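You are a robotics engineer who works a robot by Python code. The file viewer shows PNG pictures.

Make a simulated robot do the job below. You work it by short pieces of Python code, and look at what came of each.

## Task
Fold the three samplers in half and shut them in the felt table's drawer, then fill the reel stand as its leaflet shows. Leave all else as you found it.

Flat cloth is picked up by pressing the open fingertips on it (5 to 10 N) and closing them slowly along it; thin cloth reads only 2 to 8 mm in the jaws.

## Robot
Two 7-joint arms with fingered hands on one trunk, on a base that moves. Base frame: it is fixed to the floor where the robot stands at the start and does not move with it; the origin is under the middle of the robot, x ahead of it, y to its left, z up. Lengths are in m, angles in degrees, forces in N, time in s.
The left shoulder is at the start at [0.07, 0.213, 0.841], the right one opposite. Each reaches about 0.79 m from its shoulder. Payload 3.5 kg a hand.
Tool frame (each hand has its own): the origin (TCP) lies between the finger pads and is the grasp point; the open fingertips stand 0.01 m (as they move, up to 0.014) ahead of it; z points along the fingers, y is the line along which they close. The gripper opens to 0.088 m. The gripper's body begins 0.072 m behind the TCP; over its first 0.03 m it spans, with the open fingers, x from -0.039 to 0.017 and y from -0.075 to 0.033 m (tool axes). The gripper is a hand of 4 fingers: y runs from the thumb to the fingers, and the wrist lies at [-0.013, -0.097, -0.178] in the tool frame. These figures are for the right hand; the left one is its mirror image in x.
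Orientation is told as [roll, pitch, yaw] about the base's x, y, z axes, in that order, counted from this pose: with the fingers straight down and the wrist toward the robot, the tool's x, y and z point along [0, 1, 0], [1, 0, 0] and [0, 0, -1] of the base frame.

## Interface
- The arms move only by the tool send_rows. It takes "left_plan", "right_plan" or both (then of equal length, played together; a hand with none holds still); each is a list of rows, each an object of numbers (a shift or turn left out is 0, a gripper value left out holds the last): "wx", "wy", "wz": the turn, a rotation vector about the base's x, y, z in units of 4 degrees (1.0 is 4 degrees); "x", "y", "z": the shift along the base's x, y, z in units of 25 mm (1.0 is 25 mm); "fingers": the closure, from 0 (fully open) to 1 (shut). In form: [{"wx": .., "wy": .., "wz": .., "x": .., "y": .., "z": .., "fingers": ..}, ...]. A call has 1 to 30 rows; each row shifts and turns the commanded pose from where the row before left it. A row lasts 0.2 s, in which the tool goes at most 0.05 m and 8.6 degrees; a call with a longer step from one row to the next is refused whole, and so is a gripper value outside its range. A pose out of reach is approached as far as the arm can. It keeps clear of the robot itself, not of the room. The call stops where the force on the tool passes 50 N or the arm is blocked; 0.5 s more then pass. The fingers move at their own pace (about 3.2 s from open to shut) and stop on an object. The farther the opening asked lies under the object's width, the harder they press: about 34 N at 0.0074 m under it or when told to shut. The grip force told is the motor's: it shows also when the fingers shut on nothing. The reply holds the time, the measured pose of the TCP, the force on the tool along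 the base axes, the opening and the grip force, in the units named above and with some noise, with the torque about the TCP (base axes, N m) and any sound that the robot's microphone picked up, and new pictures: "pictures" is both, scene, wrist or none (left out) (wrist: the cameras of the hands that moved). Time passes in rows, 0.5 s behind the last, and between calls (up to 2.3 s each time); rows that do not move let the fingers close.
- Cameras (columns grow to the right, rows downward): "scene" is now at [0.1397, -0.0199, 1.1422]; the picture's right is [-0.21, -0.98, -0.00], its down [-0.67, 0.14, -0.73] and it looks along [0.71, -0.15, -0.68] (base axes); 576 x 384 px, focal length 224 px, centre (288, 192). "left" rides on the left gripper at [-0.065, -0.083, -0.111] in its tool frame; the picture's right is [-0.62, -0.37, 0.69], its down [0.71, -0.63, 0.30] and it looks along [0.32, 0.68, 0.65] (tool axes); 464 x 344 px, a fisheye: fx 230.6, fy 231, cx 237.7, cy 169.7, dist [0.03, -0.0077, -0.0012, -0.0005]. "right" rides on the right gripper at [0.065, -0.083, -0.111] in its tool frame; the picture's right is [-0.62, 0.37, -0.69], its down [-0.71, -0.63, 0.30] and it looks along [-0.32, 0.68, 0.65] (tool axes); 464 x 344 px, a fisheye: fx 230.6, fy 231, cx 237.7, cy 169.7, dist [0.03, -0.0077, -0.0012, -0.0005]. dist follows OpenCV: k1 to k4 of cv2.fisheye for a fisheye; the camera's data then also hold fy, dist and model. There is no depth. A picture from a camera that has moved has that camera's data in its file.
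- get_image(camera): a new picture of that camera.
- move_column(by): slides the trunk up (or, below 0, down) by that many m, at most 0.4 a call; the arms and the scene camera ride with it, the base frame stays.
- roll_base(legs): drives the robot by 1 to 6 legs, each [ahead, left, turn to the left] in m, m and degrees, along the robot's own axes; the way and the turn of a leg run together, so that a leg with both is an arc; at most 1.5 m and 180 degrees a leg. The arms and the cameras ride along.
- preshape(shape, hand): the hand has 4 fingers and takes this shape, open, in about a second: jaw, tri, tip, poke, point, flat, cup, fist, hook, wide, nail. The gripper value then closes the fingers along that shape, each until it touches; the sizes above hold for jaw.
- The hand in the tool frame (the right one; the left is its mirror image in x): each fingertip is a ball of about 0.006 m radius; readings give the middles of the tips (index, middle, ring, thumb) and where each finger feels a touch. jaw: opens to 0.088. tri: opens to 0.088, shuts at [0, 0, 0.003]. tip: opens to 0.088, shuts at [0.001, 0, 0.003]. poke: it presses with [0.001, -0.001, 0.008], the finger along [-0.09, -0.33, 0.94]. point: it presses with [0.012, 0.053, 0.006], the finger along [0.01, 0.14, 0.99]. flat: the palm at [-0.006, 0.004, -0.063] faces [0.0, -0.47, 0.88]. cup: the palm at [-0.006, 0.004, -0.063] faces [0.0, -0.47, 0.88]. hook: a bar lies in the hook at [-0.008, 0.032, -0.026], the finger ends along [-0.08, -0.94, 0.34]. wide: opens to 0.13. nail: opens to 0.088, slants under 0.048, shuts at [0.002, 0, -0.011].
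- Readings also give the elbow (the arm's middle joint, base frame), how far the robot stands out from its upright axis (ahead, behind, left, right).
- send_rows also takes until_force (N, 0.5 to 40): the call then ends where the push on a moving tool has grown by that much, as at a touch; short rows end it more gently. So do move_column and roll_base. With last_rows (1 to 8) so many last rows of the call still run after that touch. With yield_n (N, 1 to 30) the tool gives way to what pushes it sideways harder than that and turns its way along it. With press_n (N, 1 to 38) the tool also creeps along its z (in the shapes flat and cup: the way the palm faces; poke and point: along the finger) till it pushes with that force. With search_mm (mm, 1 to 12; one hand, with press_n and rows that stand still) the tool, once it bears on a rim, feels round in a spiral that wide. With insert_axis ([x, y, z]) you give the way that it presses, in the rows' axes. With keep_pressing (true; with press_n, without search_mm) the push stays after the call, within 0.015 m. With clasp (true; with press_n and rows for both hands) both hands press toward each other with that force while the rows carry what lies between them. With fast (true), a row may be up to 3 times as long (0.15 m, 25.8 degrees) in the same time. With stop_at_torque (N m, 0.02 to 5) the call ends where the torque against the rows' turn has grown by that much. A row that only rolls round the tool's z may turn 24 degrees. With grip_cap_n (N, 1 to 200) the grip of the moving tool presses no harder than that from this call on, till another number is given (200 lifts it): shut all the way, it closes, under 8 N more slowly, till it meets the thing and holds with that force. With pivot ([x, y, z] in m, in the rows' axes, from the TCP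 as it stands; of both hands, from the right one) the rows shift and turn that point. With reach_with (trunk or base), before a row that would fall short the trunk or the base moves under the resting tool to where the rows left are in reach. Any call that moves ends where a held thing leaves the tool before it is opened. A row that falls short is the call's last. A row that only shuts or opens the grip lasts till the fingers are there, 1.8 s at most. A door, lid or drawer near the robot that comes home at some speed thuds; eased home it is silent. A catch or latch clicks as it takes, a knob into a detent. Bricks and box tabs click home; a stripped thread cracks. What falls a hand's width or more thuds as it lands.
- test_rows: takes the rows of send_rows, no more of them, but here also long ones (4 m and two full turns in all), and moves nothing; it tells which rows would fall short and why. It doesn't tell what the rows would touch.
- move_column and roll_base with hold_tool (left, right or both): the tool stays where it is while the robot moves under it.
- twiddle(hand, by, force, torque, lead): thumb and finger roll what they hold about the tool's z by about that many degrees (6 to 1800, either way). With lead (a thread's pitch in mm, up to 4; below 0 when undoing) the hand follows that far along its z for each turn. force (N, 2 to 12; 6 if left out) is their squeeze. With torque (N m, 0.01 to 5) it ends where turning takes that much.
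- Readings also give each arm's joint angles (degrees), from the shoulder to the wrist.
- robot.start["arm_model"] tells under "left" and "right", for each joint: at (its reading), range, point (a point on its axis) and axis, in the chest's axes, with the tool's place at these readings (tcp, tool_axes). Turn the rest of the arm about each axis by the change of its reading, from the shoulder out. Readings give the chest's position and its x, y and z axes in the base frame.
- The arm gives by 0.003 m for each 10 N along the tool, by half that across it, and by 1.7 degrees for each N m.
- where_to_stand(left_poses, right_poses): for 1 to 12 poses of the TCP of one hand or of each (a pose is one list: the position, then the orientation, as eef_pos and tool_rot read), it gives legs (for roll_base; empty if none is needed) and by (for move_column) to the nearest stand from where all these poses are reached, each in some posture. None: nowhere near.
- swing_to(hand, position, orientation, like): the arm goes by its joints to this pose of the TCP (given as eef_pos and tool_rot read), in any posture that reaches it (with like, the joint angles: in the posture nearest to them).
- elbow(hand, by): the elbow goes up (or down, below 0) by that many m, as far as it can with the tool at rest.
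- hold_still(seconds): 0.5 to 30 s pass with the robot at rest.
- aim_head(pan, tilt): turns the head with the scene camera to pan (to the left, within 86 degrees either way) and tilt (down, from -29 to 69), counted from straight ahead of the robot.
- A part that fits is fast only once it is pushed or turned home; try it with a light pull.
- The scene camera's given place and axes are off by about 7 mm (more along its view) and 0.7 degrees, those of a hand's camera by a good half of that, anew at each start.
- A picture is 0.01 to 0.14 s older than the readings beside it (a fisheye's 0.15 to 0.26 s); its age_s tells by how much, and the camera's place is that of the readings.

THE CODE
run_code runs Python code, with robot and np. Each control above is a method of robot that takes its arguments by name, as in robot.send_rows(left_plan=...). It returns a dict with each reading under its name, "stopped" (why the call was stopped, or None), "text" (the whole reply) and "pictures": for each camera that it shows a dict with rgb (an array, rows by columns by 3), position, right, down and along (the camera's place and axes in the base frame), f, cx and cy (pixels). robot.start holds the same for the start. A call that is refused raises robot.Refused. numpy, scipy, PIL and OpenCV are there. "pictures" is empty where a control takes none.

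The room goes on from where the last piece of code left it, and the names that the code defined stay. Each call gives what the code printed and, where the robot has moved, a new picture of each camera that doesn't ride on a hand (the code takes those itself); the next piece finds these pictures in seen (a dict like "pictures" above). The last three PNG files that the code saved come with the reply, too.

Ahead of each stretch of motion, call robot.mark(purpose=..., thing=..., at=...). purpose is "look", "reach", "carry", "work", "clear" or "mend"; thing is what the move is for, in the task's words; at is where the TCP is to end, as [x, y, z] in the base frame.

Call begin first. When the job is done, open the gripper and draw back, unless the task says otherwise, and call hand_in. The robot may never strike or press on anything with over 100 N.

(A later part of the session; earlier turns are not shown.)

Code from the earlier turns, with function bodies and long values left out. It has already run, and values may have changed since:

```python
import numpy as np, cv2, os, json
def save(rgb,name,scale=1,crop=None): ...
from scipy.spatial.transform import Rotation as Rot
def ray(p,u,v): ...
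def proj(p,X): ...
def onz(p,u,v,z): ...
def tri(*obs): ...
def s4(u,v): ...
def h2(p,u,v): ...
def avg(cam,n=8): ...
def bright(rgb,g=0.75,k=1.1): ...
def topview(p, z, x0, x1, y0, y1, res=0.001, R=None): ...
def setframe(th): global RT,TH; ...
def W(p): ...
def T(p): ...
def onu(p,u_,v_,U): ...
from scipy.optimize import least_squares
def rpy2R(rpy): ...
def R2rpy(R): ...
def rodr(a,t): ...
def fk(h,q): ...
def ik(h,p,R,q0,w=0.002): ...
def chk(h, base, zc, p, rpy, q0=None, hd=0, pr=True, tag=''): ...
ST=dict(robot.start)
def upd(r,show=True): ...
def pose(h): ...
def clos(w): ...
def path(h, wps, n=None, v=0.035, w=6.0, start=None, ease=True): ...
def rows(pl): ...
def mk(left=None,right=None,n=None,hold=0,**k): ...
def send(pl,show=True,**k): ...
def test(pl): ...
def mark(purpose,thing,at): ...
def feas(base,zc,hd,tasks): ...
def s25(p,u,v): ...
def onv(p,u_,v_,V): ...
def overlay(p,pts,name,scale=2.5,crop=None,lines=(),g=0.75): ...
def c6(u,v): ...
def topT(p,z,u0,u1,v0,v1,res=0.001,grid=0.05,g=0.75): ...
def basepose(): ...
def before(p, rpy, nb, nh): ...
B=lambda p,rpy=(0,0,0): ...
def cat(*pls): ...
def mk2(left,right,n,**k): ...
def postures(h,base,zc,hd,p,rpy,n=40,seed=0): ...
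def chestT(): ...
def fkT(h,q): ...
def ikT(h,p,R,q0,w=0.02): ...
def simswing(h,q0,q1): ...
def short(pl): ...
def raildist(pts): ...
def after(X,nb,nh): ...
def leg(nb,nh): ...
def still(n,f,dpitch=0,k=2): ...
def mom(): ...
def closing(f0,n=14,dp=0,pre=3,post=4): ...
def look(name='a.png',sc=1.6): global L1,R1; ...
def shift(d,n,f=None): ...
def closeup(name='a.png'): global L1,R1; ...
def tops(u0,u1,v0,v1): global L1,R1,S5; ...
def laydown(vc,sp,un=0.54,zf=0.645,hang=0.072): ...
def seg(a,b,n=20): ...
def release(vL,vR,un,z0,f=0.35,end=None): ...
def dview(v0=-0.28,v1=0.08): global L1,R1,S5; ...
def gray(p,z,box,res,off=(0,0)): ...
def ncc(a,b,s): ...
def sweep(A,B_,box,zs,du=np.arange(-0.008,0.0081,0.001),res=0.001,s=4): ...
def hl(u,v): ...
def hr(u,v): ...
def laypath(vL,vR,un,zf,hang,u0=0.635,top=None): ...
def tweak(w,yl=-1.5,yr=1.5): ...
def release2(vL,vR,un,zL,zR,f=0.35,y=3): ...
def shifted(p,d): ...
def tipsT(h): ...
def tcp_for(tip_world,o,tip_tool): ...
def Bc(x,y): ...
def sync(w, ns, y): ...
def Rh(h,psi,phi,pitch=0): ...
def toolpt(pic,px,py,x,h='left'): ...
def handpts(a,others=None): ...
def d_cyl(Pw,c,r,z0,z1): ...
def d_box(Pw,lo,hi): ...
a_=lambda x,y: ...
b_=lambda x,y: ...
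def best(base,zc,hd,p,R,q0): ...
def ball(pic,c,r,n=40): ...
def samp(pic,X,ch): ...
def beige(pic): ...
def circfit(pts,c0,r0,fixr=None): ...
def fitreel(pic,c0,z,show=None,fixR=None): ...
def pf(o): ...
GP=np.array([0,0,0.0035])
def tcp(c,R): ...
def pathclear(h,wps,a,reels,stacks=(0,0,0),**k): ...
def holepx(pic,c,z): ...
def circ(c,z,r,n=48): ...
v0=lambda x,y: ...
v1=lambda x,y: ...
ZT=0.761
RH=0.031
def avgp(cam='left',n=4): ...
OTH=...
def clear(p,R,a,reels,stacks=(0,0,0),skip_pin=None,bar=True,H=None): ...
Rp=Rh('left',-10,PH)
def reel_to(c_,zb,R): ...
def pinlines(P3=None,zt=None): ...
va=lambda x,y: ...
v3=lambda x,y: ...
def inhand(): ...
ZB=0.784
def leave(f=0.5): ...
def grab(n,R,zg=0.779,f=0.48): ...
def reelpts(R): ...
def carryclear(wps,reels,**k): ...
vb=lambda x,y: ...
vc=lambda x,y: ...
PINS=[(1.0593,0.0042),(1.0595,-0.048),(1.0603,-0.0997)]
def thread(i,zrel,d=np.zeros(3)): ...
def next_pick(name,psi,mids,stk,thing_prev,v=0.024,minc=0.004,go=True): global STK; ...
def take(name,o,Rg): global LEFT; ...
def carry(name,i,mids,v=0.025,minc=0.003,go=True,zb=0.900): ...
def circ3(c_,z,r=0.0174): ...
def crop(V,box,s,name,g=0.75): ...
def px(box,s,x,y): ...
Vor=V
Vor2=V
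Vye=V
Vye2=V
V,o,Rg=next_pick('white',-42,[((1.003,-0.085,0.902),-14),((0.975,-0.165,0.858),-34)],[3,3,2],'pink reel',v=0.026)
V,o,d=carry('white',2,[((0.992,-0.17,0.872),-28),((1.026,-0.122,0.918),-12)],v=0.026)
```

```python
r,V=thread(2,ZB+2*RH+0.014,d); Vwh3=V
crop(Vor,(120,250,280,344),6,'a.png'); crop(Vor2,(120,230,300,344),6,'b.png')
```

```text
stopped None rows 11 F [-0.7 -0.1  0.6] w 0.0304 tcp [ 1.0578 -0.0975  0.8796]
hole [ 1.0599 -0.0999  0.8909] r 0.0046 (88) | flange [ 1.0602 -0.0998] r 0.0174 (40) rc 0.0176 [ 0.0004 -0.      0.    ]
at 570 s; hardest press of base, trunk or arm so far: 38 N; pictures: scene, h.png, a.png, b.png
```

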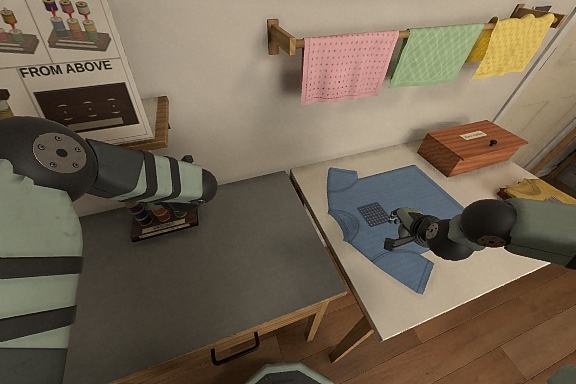

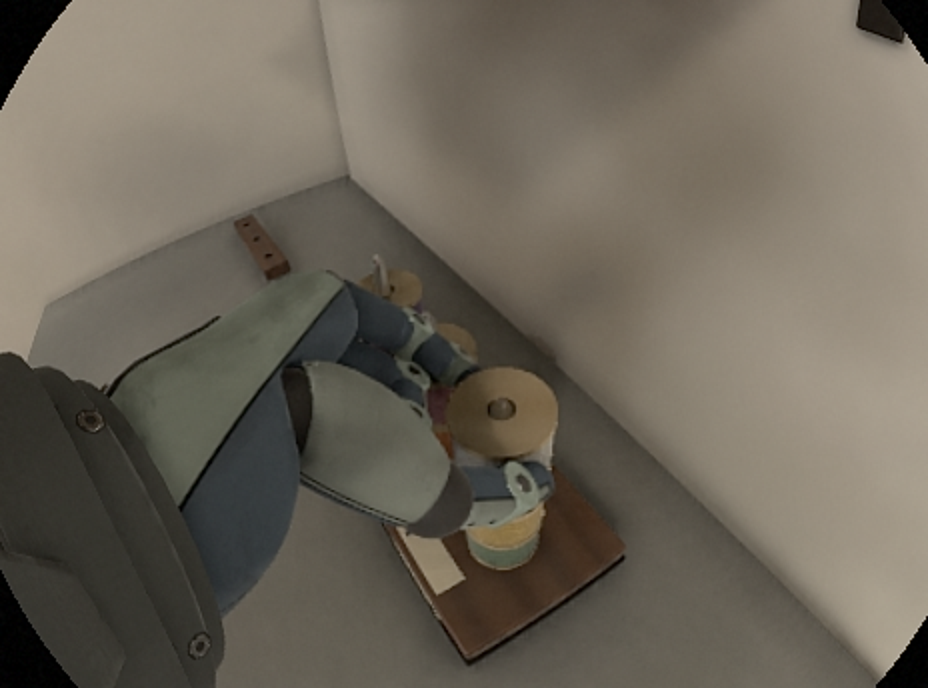

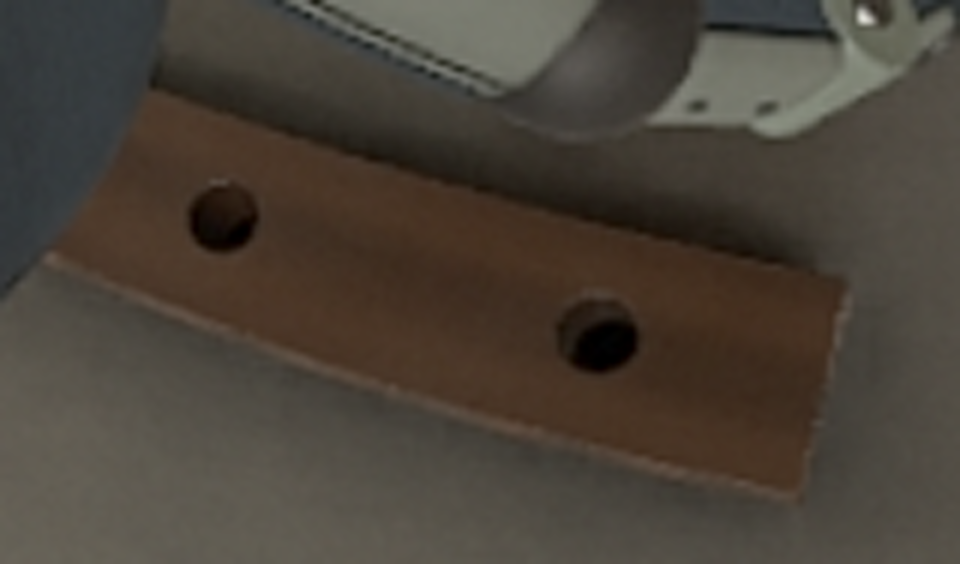

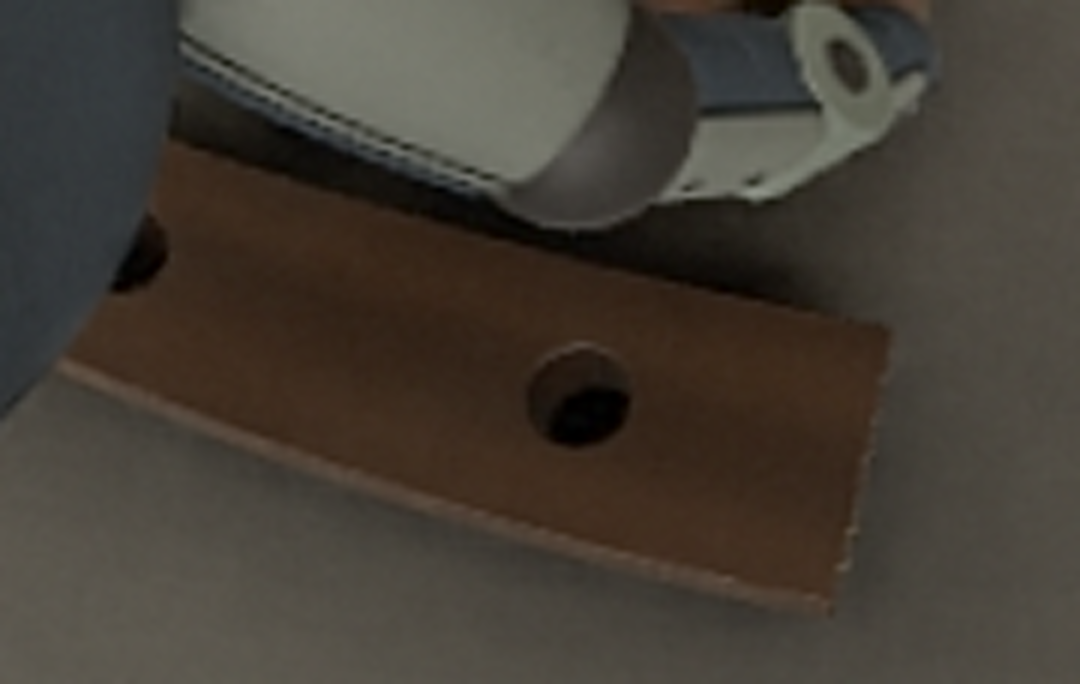

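```python
A_=(120,250);B_=(120,230)
F={'h2':[(224,216),None],'h3':[(597,335),(578,395)],'cR':[(848,282),(890,329)],'cL':[(800,490),(831,598)]}
for k,v in F.items():
    obs=[(V_,*px(b,6,*q)) for V_,b,q in zip((Vor,Vor2),(A_,B_),v) if q]
    print(k,[[np.round(T(onz(*o_,z))[:2],4) for o_ in obs] for z in (0.773,0.775)], (np.round(T(tri(*obs)[0]),4),tri(*obs)[1]) if len(obs)>1 else '')
for V_,b,qs in ((Vor2,B_,[(526,397),(631,395),(580,343),(577,447)]),):
    P_=[T(onz(V_,*px(b,6,*q),0.774)) for q in qs]; print('hole dia',np.linalg.norm(P_[0]-P_[1]),np.linalg.norm(P_[2]-P_[3]))
crop(Vye,(145,110,255,190),8,'a.png'); crop(Vye2,(145,85,265,175),8,'b.png')
print(OTH, GP)
print(ST['left_joint angles'], ST['left_fingertips'])
```

```text
h2 [[array([1.0122, 0.3346])], [array([1.0119, 0.3336])]] 
h3 [[array([1.018 , 0.2833]), array([1.0178, 0.285 ])], [array([1.0176, 0.2829]), array([1.0174, 0.2845])]] (array([1.0143, 0.2797, 0.793 ]), [0.0007, 0.0007])
cR [[array([1.0349, 0.2571]), array([1.0347, 0.2592])], [array([1.0344, 0.257 ]), array([1.034 , 0.2591])]] (array([1.037 , 0.2585, 0.7655]), [0.001, 0.001])
cL [[array([1.0084, 0.2539]), array([1.0076, 0.2557])], [array([1.0082, 0.2538]), array([1.0074, 0.2557])]] (array([1.0173, 0.2568, 0.6935]), [0.0005, 0.0005])
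hole dia 0.01008578208689138 0.010612095814832741
[[(0.008, 0.021, -0.06, 0.011), (0.009, 0.024, -0.026, 0.008), (0.008, 0.003, -0.026, 0.007), (0.007, -0.003, -0.043, 0.006)], [(0.028, 0.019, -0.062, 0.011), (0.026, 0.02, -0.03, 0.008), (0.024, 0.001, -0.031, 0.007), (0.0215, -0.006, -0.048, 0.006)]] [0.     0.     0.0035]
[123.2, 5.3, 24.8, 95.9, 65.4, 13.4, 101.4] [[-0.0004, 0.0194, 0.0027], [0.0065, -0.002, -0.0484], [0.0211, -0.0042, -0.0554], [0.0007, -0.0222, 0.0022]]
at 570 s; hardest press of base, trunk or arm so far: 38 N; pictures: a.png, b.png
```

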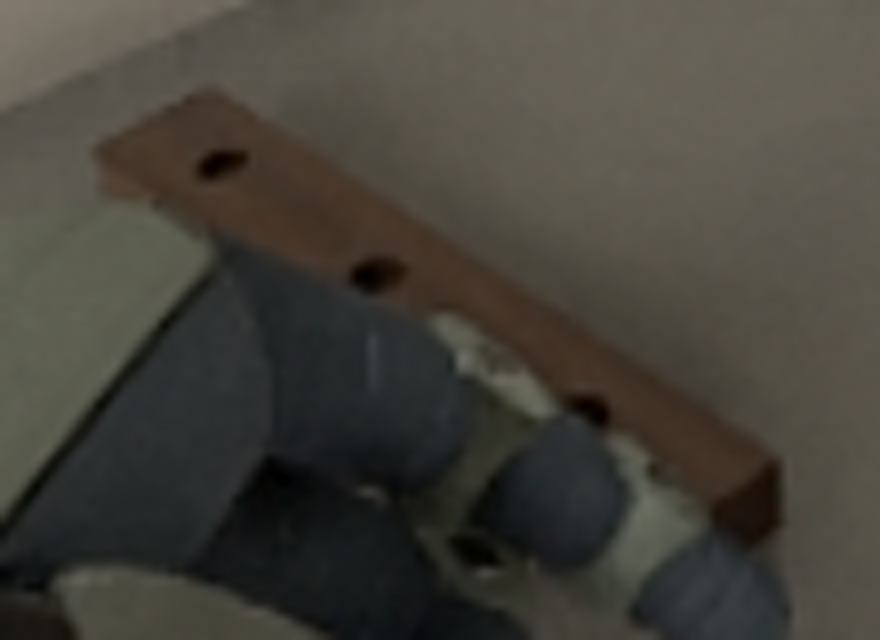

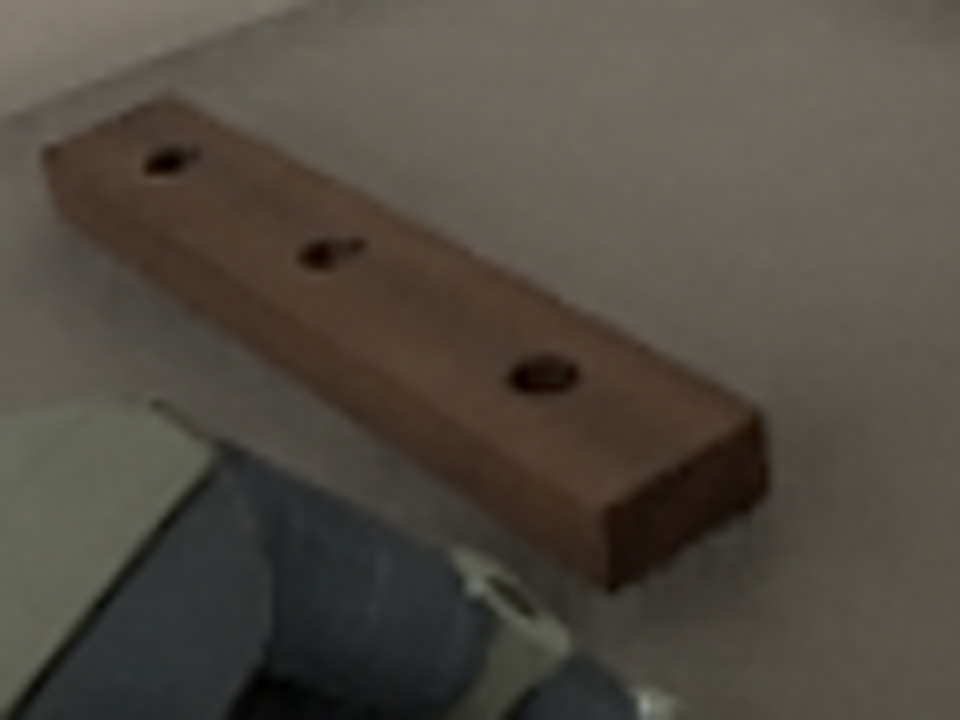

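```python
print(basepose())
bp=basepose()
q0=np.array(ST['left_joint angles'],float)
BC=np.array([1.0105,0.3335]); BY=7.0
def armclear(pts):
    e,w=pts[3],pts[5]
    S=np.linspace(w,e,25); return float((d_box(S,[0.975,-0.165,1.082],[1.3,0.31,1.5])-0.045).min()), float((0.49-S[:,1]-0.05).min())
base=(0.398,-0.236); hd=-13.6
for roll in (-25,25,30,35,40,45,50):
  for pitch in (0,-5,-8):
    out=[]
    for c_,yaw,z in ((BC,BY,ZT+0.0068),(np.array(PINS[1]),0.3,0.904)):
        R_=rpy2R([roll,pitch,yaw]); p_=tcp([*c_,z],R_)
        q,m,pts=best(base,1.07,hd,p_,R_,q0)
        H=handpts(0.021,OTH); Pw=H[:,:3]@R_.T+p_
        sh=min((d_box(Pw,[0.975,-0.165,1.082],[1.3,0.31,1.5])-H[:,3]).min(),(d_box(Pw,[1.015,-0.135,1.073],[1.3,-0.11,1.1])-H[:,3]).min())
        cam=(H[-1,:3]@R_.T+p_)
        out.append('m %3.0f el %s wr %s shelf hand %.3f arm %.3f camz %.3f'%(m,np.round(pts[3],2),np.round(pts[5],2),sh,armclear(pts)[0],cam[2]-ZT))
    print(roll,pitch,'|',out[0],'\n        |',out[1])
R_=Rp;p_=reel_to(PINS[1],0.90,Rp);q,m,pts=best(base,1.07,hd,p_,R_,q0);print('reel ref',np.round(q),np.round(pts[3],2),np.round(pts[5],3),armclear(pts))
```

```text
(array([ 0.3978, -0.2357]), np.float64(-13.559999999999999))
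-25 0 | m  -1 el [0.7  0.17 1.  ] wr [0.89 0.39 0.93] shelf hand 0.162 arm 0.142 camz 0.146 
        | m  35 el [0.75 0.   1.25] wr [0.96 0.04 1.06] shelf hand -0.013 arm -0.022 camz 0.282
-25 -5 | m  -1 el [0.7  0.18 1.  ] wr [0.88 0.39 0.92] shelf hand 0.173 arm 0.155 camz 0.138 
        | m  35 el [0.75 0.   1.25] wr [0.95 0.04 1.05] shelf hand 0.003 arm -0.007 camz 0.274
-25 -8 | m  -1 el [0.69 0.18 0.99] wr [0.88 0.4  0.91] shelf hand 0.181 arm 0.163 camz 0.132 
        | m  36 el [ 0.75 -0.02  1.25] wr [0.94 0.04 1.05] shelf hand 0.012 arm 0.003 camz 0.268
25 0 | m  49 el [0.72 0.16 1.13] wr [0.92 0.26 0.94] shelf hand 0.118 arm 0.096 camz 0.088 
        | m  33 el [ 0.75 -0.05  1.25] wr [ 0.96 -0.11  1.07] shelf hand -0.021 arm -0.030 camz 0.224
25 -5 | m  50 el [0.74 0.14 1.14] wr [0.91 0.26 0.93] shelf hand 0.131 arm 0.104 camz 0.080 
        | m  34 el [ 0.75 -0.05  1.25] wr [ 0.95 -0.11  1.06] shelf hand -0.005 arm -0.013 camz 0.216
25 -8 | m  52 el [0.75 0.12 1.14] wr [0.9  0.25 0.92] shelf hand 0.140 arm 0.108 camz 0.075 
        | m  34 el [ 0.75 -0.05  1.25] wr [ 0.94 -0.11  1.06] shelf hand 0.004 arm -0.003 camz 0.211
30 0 | m  50 el [0.73 0.15 1.13] wr [0.92 0.24 0.93] shelf hand 0.123 arm 0.097 camz 0.078 
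        | m  33 el [ 0.76 -0.06  1.24] wr [ 0.96 -0.13  1.07] shelf hand -0.017 arm -0.026 camz 0.214
30 -5 | m  51 el [0.74 0.13 1.14] wr [0.91 0.24 0.92] shelf hand 0.136 arm 0.104 camz 0.070 
        | m  33 el [ 0.76 -0.06  1.24] wr [ 0.95 -0.13  1.06] shelf hand -0.001 arm -0.010 camz 0.206
30 -8 | m  53 el [0.75 0.11 1.14] wr [0.9  0.24 0.92] shelf hand 0.145 arm 0.107 camz 0.065 
        | m  33 el [ 0.76 -0.06  1.24] wr [ 0.94 -0.13  1.05] shelf hand 0.008 arm -0.000 camz 0.201
35 0 | m  52 el [0.74 0.14 1.13] wr [0.93 0.23 0.92] shelf hand 0.130 arm 0.098 camz 0.067 
        | m  30 el [ 0.76 -0.08  1.23] wr [ 0.96 -0.14  1.06] shelf hand -0.011 arm -0.020 camz 0.204
35 -5 | m  53 el [0.75 0.12 1.14] wr [0.91 0.23 0.91] shelf hand 0.142 arm 0.104 camz 0.060 
        | m  30 el [ 0.76 -0.08  1.23] wr [ 0.95 -0.14  1.05] shelf hand 0.004 arm -0.005 camz 0.196
35 -8 | m  55 el [0.76 0.1  1.14] wr [0.91 0.23 0.91] shelf hand 0.151 arm 0.106 camz 0.055 
        | m  29 el [ 0.76 -0.08  1.23] wr [ 0.94 -0.14  1.04] shelf hand 0.013 arm 0.004 camz 0.191
40 0 | m  54 el [0.75 0.13 1.13] wr [0.93 0.22 0.91] shelf hand 0.138 arm 0.099 camz 0.056 
        | m  26 el [ 0.76 -0.09  1.22] wr [ 0.96 -0.16  1.05] shelf hand -0.003 arm -0.014 camz 0.192
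40 -5 | m  56 el [0.76 0.11 1.13] wr [0.92 0.21 0.91] shelf hand 0.150 arm 0.103 camz 0.048 
        | m  26 el [ 0.76 -0.1   1.22] wr [ 0.95 -0.16  1.04] shelf hand 0.011 arm 0.001 camz 0.185
40 -8 | m  58 el [0.77 0.09 1.13] wr [0.91 0.21 0.9 ] shelf hand 0.158 arm 0.106 camz 0.044 
        | m  26 el [ 0.76 -0.1   1.23] wr [ 0.94 -0.16  1.04] shelf hand 0.019 arm 0.009 camz 0.180
45 0 | m  57 el [0.76 0.11 1.12] wr [0.93 0.2  0.9 ] shelf hand 0.147 arm 0.100 camz 0.045 
        | m  23 el [ 0.77 -0.11  1.21] wr [ 0.96 -0.17  1.04] shelf hand 0.006 arm -0.006 camz 0.181
45 -5 | m  59 el [0.77 0.09 1.13] wr [0.92 0.2  0.9 ] shelf hand 0.158 arm 0.104 camz 0.037 
        | m  23 el [ 0.76 -0.11  1.21] wr [ 0.95 -0.17  1.03] shelf hand 0.019 arm 0.007 camz 0.173
45 -8 | m  60 el [0.78 0.08 1.12] wr [0.91 0.2  0.89] shelf hand 0.166 arm 0.106 camz 0.032 
        | m  22 el [ 0.76 -0.12  1.21] wr [ 0.95 -0.17  1.03] shelf hand 0.027 arm 0.015 camz 0.168
50 0 | m  58 el [0.77 0.1  1.12] wr [0.93 0.19 0.89] shelf hand 0.157 arm 0.101 camz 0.033 
        | m  20 el [ 0.77 -0.13  1.2 ] wr [ 0.96 -0.18  1.03] shelf hand 0.019 arm 0.003 camz 0.169
50 -5 | m  60 el [0.78 0.08 1.12] wr [0.92 0.19 0.89] shelf hand 0.168 arm 0.105 camz 0.025 
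        | m  19 el [ 0.77 -0.13  1.2 ] wr [ 0.95 -0.18  1.02] shelf hand 0.030 arm 0.015 camz 0.161
50 -8 | m  58 el [0.78 0.07 1.11] wr [0.91 0.19 0.88] shelf hand 0.175 arm 0.107 camz 0.020 
        | m  19 el [ 0.77 -0.13  1.2 ] wr [ 0.95 -0.18  1.02] shelf hand 0.037 arm 0.023 camz 0.157
reel ref [133.   7.  13. 102.  54.  11.  97.] [ 0.75 -0.07  1.25] [ 0.908 -0.118  1.037] (0.03568539778926218, 0.5113042572090115)
at 570 s; hardest press of base, trunk or arm so far: 38 N; pictures: none, as the robot has not moved
```

```python
from scipy.spatial.transform import Slerp
def sl(Ra,Rb,t): return Slerp([0,1],Rot.from_matrix([Ra,Rb]))(t).as_matrix()
Rbar=rpy2R([46,-4,BY]); p,R=pose('left')
print('angle',np.degrees(Rot.from_matrix(Rbar@R.T).magnitude()))
hovb=tcp([*BC,ZT+0.042],Rbar)
wps=[(p-R[:,2]*0.028,R,0.5),(np.array([0.995,-0.07,0.905]),sl(R,Rbar,0.10),0.5),(np.array([0.965,0.04,0.885]),sl(R,Rbar,0.40),0.5),(np.array([0.975,0.19,0.85]),sl(R,Rbar,0.75),0.5),(np.array([1.003,0.305,0.818]),sl(R,Rbar,0.97),0.48),(hovb,Rbar,0.48)]
def showpath(wps,H,v,stk=(3,3,3),bar=True):
    _,L=path('left',wps,v=v); q=np.array(ST['left_joint angles'],float)
    for p_,R_,f in L:
        c=clear(p_,R_,0,[],stk,H=H,bar=bar); q,m,pts=best(base,1.07,hd,p_,R_,q); print(np.round(p_,3),np.round(R2rpy(R_)),'%.3f %s tab %.3f'%c,'| m %.0f arm %.3f'%(m,armclear(pts)[0]),np.round(q))
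showpath(wps,handpts(0.027,OTH),0.03)
pl=mk(left=wps,v=0.03,hold=2); print(len(pl['left_plan']),short(pl))
```

```text
angle 109.68319720258505
[ 1.051 -0.097  0.889] [-45.   0.  80.] 0.007 stack1 tab 0.120 | m 24 arm 0.058 [126.   1.  19.  98.  60.   9. 104.]
[ 1.036 -0.094  0.9  ] [-45.  -0.  80.] 0.016 pin1 tab 0.131 | m 24 arm 0.064 [130.   1.  19. 103.  60.   9. 106.]
[ 1.014 -0.084  0.904] [-41.  -3.  78.] 0.028 stack1 tab 0.133 | m 24 arm 0.077 [133.   1.  18. 109.  60.   9. 104.]
[ 0.996 -0.071  0.905] [-38.  -5.  75.] 0.040 shelf tab 0.133 | m 24 arm 0.088 [136.   1.  17. 114.  59.  10. 101.]
[ 0.988 -0.057  0.904] [-34.  -8.  72.] 0.046 shelf tab 0.131 | m 25 arm 0.092 [137.   2.  16. 117.  58.  11.  96.]
[ 0.981 -0.042  0.902] [-30. -10.  69.] 0.053 stack0 tab 0.128 | m 25 arm 0.095 [138.   4.  14. 119.  57.  12.  90.]
[ 0.975 -0.025  0.899] [-26. -12.  66.] 0.053 stack0 tab 0.124 | m 24 arm 0.098 [139.   5.  12. 120.  56.  14.  85.]
[ 0.97  -0.007  0.895] [-22. -13.  62.] 0.055 stack0 tab 0.119 | m 23 arm 0.099 [139.   7.  10. 121.  55.  15.  78.]
[0.967 0.011 0.891] [-17. -15.  59.] 0.059 stack0 tab 0.115 | m 23 arm 0.100 [140.   9.   8. 121.  54.  17.  72.]
[0.965 0.029 0.887] [-13. -16.  55.] 0.066 stack0 tab 0.110 | m 23 arm 0.099 [140.  12.   6. 121.  54.  19.  64.]
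[0.965 0.048 0.883] [ -8. -17.  51.] 0.074 stack0 tab 0.106 | m 24 arm 0.098 [139.  15.   5. 120.  54.  21.  56.]
[0.965 0.066 0.88 ] [ -4. -17.  48.] 0.085 stack0 tab 0.102 | m 25 arm 0.096 [139.  18.   3. 119.  53.  22.  48.]
[0.966 0.085 0.875] [  1. -18.  44.] 0.090 stand tab 0.097 | m 26 arm 0.094 [139.  21.   2. 118.  53.  24.  40.]
[0.967 0.104 0.871] [  5. -18.  40.] 0.093 stand tab 0.093 | m 28 arm 0.092 [139.  24.   1. 116.  52.  25.  32.]
[0.969 0.124 0.866] [ 10. -17.  36.] 0.097 shelf tab 0.088 | m 30 arm 0.090 [139.  27.  -0. 114.  51.  27.  23.]
[0.971 0.144 0.861] [ 15. -17.  32.] 0.098 shelf tab 0.084 | m 32 arm 0.089 [138.  27.  -4. 112.  48.  27.  16.]
[0.972 0.165 0.856] [ 19. -16.  28.] 0.099 shelf tab 0.079 | m 33 arm 0.088 [137.  26.  -8. 110.  42.  27.  10.]
[0.975 0.186 0.851] [ 24. -15.  25.] 0.092 bar tab 0.074 | m 34 arm 0.087 [136.  28. -11. 107.  39.  27.   2.]
[0.978 0.209 0.845] [ 28. -13.  21.] 0.075 bar tab 0.070 | m 35 arm 0.087 [135.  31. -11. 104.  38.  28.  -7.]
[0.983 0.232 0.84 ] [ 32. -12.  18.] 0.061 bar tab 0.065 | m 36 arm 0.085 [134.  34. -12. 100.  35.  28. -16.]
[0.989 0.257 0.833] [ 36. -10.  15.] 0.049 bar tab 0.059 | m 38 arm 0.085 [132.  37. -12.  95.  33.  28. -25.]
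[0.996 0.281 0.826] [40. -8. 12.] 0.041 bar tab 0.053 | m 41 arm 0.085 [129.  40. -12.  90.  30.  27. -33.]
[1.003 0.305 0.818] [44. -6.  9.] 0.032 bar tab 0.046 | m 44 arm 0.086 [126.  42. -12.  84.  27.  26. -40.]
[1.008 0.322 0.81 ] [45. -5.  8.] 0.024 bar tab 0.039 | m 48 arm 0.088 [122.  43. -12.  80.  24.  25. -44.]
[1.011 0.331 0.805] [46. -4.  7.] 0.019 bar tab 0.034 | m 50 arm 0.090 [120.  43. -12.  77.  23.  24. -46.]
27 (0, 'every row is in reach\nleft fingertips at the last pose, as now bent (base frame): [[1.072, 0.155, 0.804], [1.046, 0.123, 0.844], [1.043, 0.129, 0.859], [1.029, 0.156, 0.802]]')
at 570 s; hardest press of base, trunk or arm so far: 38 N; pictures: scene
```

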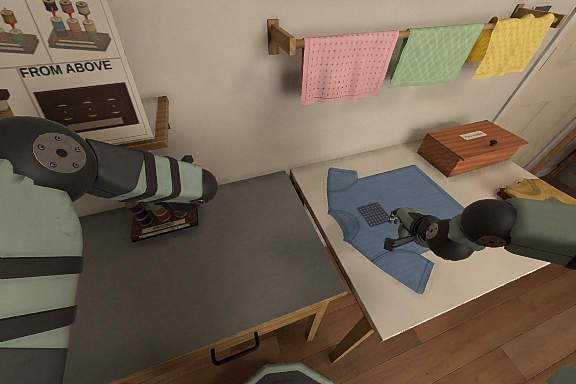

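```python
mark('clear','white reel',wps[0][0])
send(dict(left_plan=still(1,0.5)),show=False)
mark('reach','top bar of the reel stand',hovb)
pl=mk(left=wps,v=0.03,hold=2)
r=send(pl); STK=[3,3,3]
V=avgp(n=3); Vbh=V
def barpts(c,yaw,zt,L=0.156,Wd=0.027,th=0.012,Rb=None):
    Rb=Rot.from_euler('z',yaw,degrees=True).as_matrix() if Rb is None else Rb; o=np.array([c[0],c[1],zt])
    top=np.array([[-Wd/2,-L/2,0],[Wd/2,-L/2,0],[Wd/2,L/2,0],[-Wd/2,L/2,0],[-Wd/2,-L/2,0]]); bot=top+[0,0,-th]
    den=lambda Q:np.concatenate([np.linspace(Q[i],Q[i+1],12) for i in range(len(Q)-1)])
    a=np.linspace(0,2*np.pi,25); ls=[den(top),den(bot[[3,0,1]])]+[np.array([top[i],bot[i]]) for i in (0,1,3)]+[np.c_[0.005*np.cos(a),s*0.052+0.005*np.sin(a),0*a] for s in(-1,0,1)]
    return [l@Rb.T+o for l in ls]
overlay(V,[],'h.png',scale=2.5,lines=barpts(BC,BY,ZT+0.012))
```

```text
stopped: None | t 577.5 | base [0.3517, -0.3002, -23.4] chest z 1.07 out [0.51, 0.26, 0.72, 0.55]
  left [1.0111 0.331  0.8054] rpy [45.9 -3.8  6.9] F [-0.8  0.2 -0.6] w 0.0448 g 0.1 q [119  36 -21  79  18  22 -36] el [0.77 0.09 1.16]
  right [ 0.7521 -0.639   0.8601] rpy [  0.2  -8.1 -25.8] F [ 0.4 -0.1 -0.5] w 0.0535 g 0.1 q [147  64  26 137  53  36 -20] el [ 0.45 -0.73  1.17]
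   left_mean force: [-0.64, 0.21, -0.68] | right_mean force: [0.44, -0.32, -0.58] | left joints allow a turn about the tool's z of: [80.0, -70.0] | hardest press of base, trunk or arm so far: 38 N | stops so far: 1
at 578 s; hardest press of base, trunk or arm so far: 38 N; pictures: scene, h.png
```

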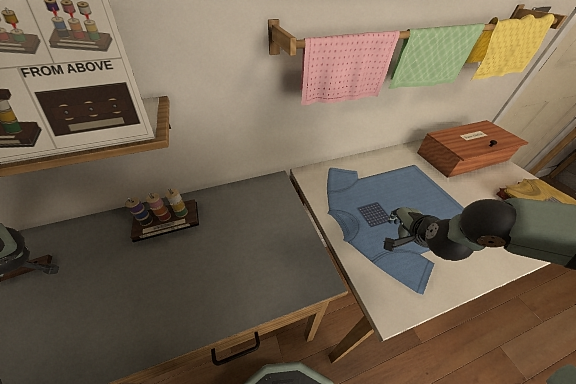

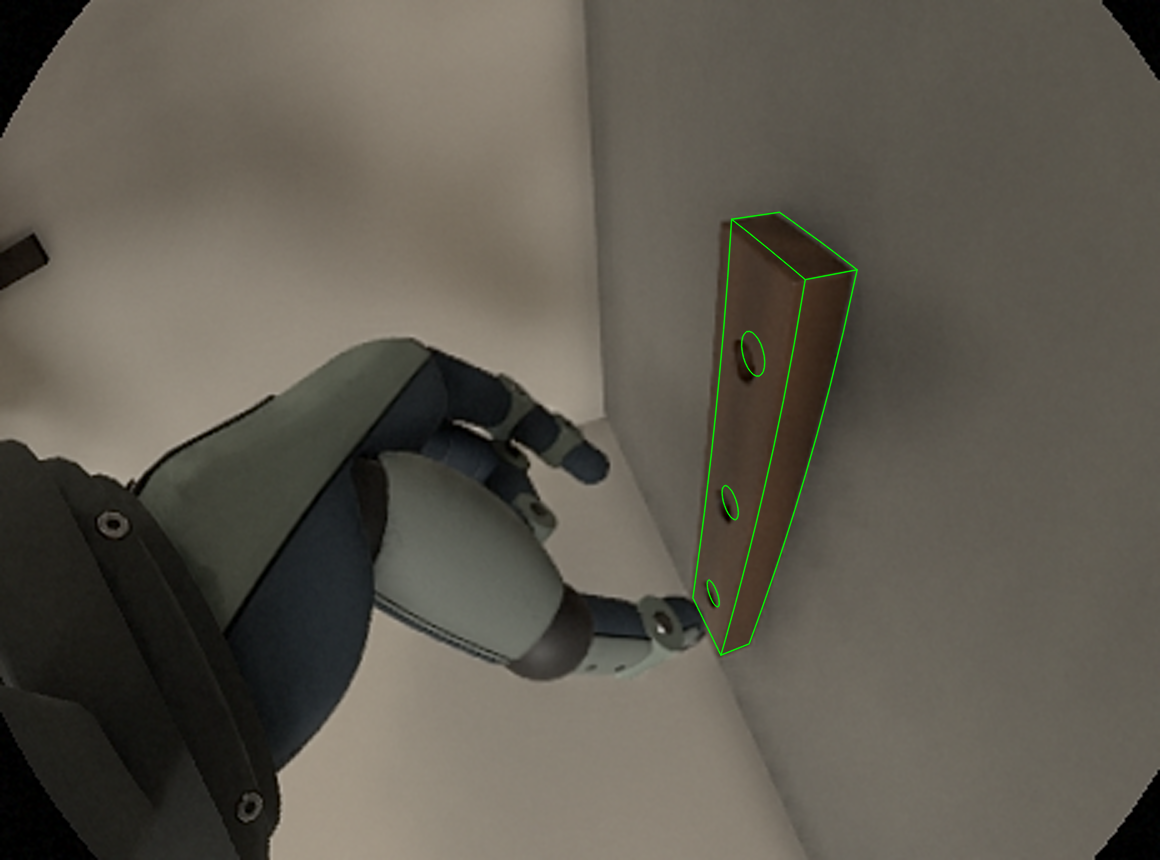

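```python
Vbh=avgp(n=6)
crop(Vbh,(270,75,355,175),9,'a.png',g=0.55); crop(Vbh,(265,175,340,270),9,'b.png',g=0.55)
```

```text
at 578 s; hardest press of base, trunk or arm so far: 38 N; pictures: a.png, b.png
```

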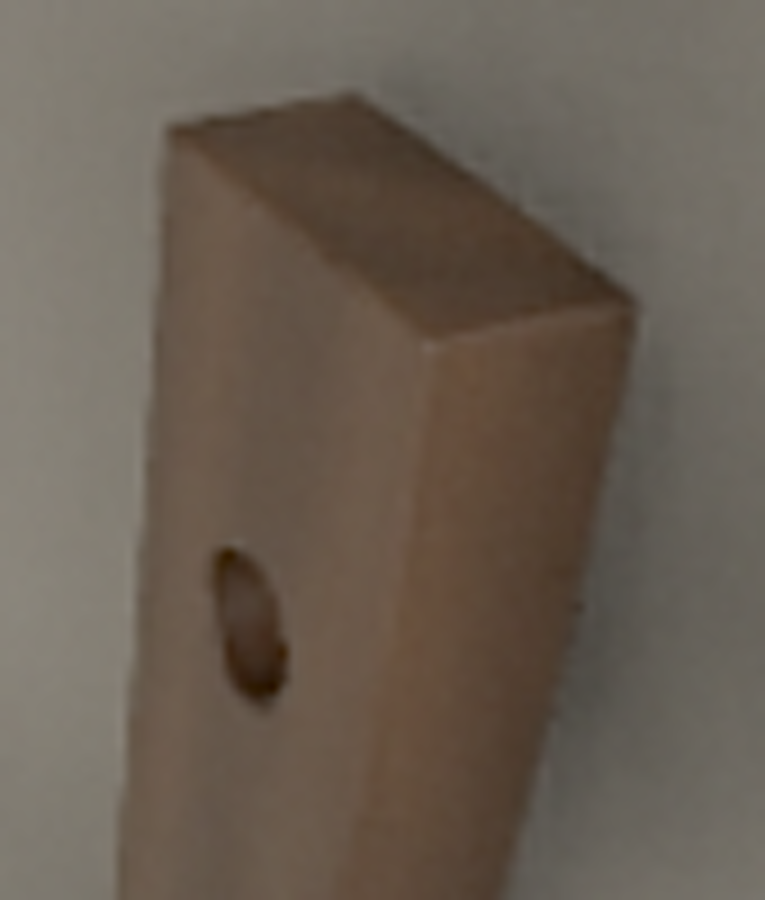

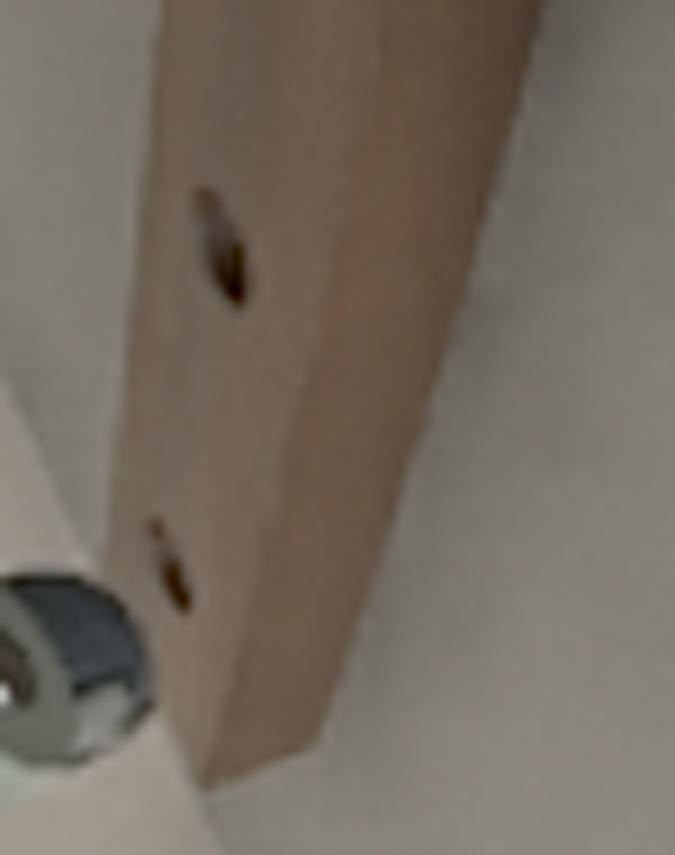

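```python
A_=(270,75);B_=(265,175)
obsb=[('nbt',px(A_,9,168,129)),('nbb',px(A_,9,355,93)),('nft',px(A_,9,432,343)),('nfb',px(A_,9,640,301)),('h3',px(A_,9,248,627)),('h2',px(B_,9,222,247)),('h1',px(B_,9,170,565)),('fft',px(B_,9,205,792)),('ffb',px(B_,9,318,745))]
SP=0.052
def barkp(k,L,Wd,th):
    if k[0]=='h': return np.array([0,SP*(2-int(k[1])),0])
    return np.array([Wd/2*(1 if k[1]=='b' else -1),L/2*(-1 if k[0]=='n' else 1),0 if k[2]=='t' else -th])
def res(x):
    Rb=Rot.from_euler('xyz',x[3:6],degrees=True).as_matrix()
    return np.r_[np.concatenate([proj(Vbh,W(Rb@barkp(k,*x[6:9])+x[:3]))-q for k,q in obsb]),x[3]/0.5*0.3,x[4]/0.5*0.3]
s=least_squares(res,[*BC,0.773,0,0,7,0.156,0.027,0.012],x_scale=[.001]*3+[1]*3+[.001]*3)
cov=np.linalg.inv(s.jac.T@s.jac)*0.3**2
print(np.round(s.x,4),np.round(np.sqrt(np.diag(cov)),4),np.round(s.fun,1))
print(tipsT('left'))
```

```text
[ 1.012   0.3373  0.7732 -0.3931 -0.5966  7.2946  0.1597  0.0278  0.0136] [0.0006 0.0009 0.0004 0.1522 0.3057 0.1891 0.0007 0.0004 0.0002] [-0.3 -0.3  0.2  0.2 -0.1  0.1 -0.  -0.  -0.  -0.   0.3 -0.2  0.3  0.  -0.2  0.  -0.2  0.1 -0.2 -0.4]
[[1.0388 0.3367 0.8048]
 [1.0087 0.3067 0.8376]
 [1.0054 0.3109 0.852 ]
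 [0.9822 0.3299 0.8013]]
at 578 s; hardest press of base, trunk or arm so far: 38 N; pictures: none, as the robot has not moved
```

```python
BAR=s.x.copy(); BL,BW,BT=BAR[6:9]
Rbar=rpy2R([46,-4,7.3]); g=tcp([1.0118,0.3368,0.7680],Rbar)
mark('reach','top bar of the reel stand',g)
pl=mk(left=[(g+[0,0,0.018],Rbar,0.48),(g,Rbar,0.48)],v=0.005,hold=2); print(len(pl['left_plan']),short(pl)[0])
r=send(pl,until_force=2.5)
print(tipsT('left'))
V=avgp(n=3)
overlay(V,[],'h.png',scale=2.5,lines=barpts(BAR[:2],BAR[5],BAR[2],BL,BW,BT))
```

```text
12 0
stopped: None | t 580.1 | base [0.3517, -0.3002, -23.4] chest z 1.07 out [0.51, 0.26, 0.72, 0.55]
  left [1.0116 0.3341 0.7703] rpy [46.4 -3.9  7.4] F [-0.8  0.3 -0.4] w 0.0449 g 0.0 q [110  37 -17  74  19  23 -33] el [0.78 0.09 1.12]
  right [ 0.7521 -0.639   0.8601] rpy [  0.2  -8.1 -25.8] F [ 0.7 -0.2 -0.6] w 0.0535 g 0.1 q [147  64  26 137  53  36 -20] el [ 0.45 -0.73  1.17]
   left_mean force: [-0.73, 0.31, -0.36] | left_touch: [-, -, -, [-0.0034, -0.0329, 0.01]] | right_mean force: [0.43, -0.26, -0.66] | left joints allow a turn about the tool's z of: [80.0, -60.0] | hardest press of base, trunk or arm so far: 38 N | stops so far: 1
[[1.0392 0.3401 0.7698]
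 [1.0094 0.3095 0.8023]
 [1.006  0.3136 0.8167]
 [0.9827 0.3328 0.7661]]
at 580 s; hardest press of base, trunk or arm so far: 38 N; pictures: scene, h.png
```

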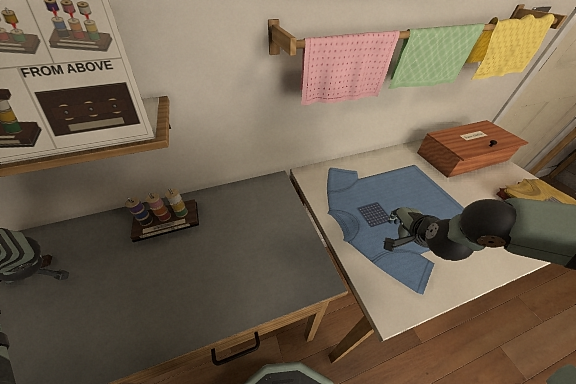

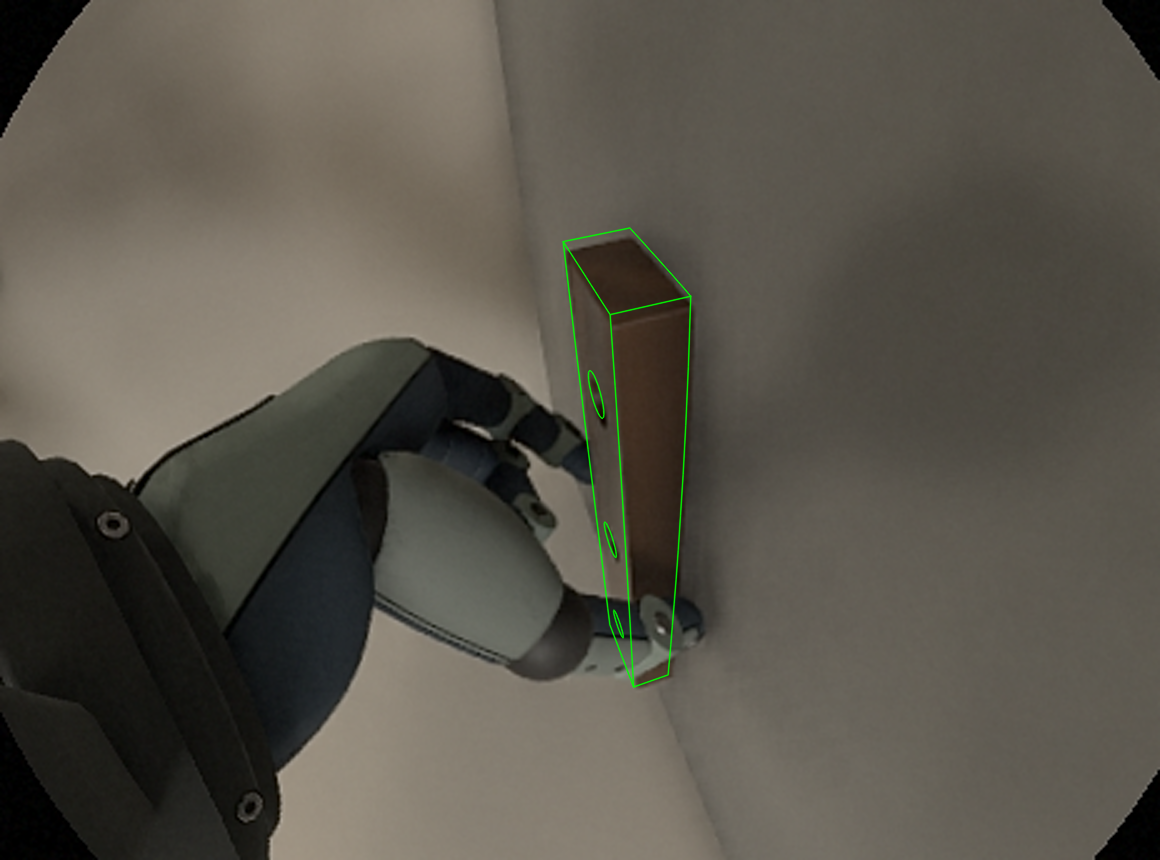

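```python
r=send(dict(left_plan=still(1,1.0)+still(2,1.0)),grip_cap_n=10)
print(tipsT('left'))
Vbg=avgp(n=6); pg,Rg=pose('left')
overlay(Vbg,[],'h.png',scale=2.5,lines=barpts(BAR[:2],BAR[5],BAR[2],BL,BW,BT))
crop(Vbg,(210,80,295,185),9,'a.png',g=0.55); crop(Vbg,(215,185,295,290),9,'b.png',g=0.55)
```

```text
stopped: None | t 582.1 | base [0.3517, -0.3002, -23.4] chest z 1.07 out [0.51, 0.26, 0.72, 0.55]
  left [1.0115 0.3342 0.7702] rpy [46.4 -3.9  7.4] F [-0.7  0.3 -0.8] w 0.0229 g 9.1 q [110  37 -17  74  19  23 -33] el [0.78 0.09 1.12]
  right [ 0.752  -0.6389  0.8601] rpy [  0.2  -8.1 -25.8] F [ 0.5 -0.1 -0.8] w 0.0535 g 0.0 q [147  64  26 137  53  36 -20] el [ 0.45 -0.73  1.17]
   left_mean force: [-0.7, 0.27, -0.59] | left_touch: [[-0.0011, 0.0136, 0.0031], -, -, [-0.0003, -0.0151, 0.0019]] | right_mean force: [0.46, -0.28, -0.65] | left joints allow a turn about the tool's z of: [80.0, -60.0] | hardest press of base, trunk or arm so far: 38 N | stops so far: 1
[[1.0273 0.3388 0.7686]
 [1.0101 0.3045 0.8073]
 [1.005  0.3105 0.8208]
 [0.9926 0.3333 0.7671]]
at 582 s; hardest press of base, trunk or arm so far: 38 N; pictures: scene, h.png, a.png, b.png
```

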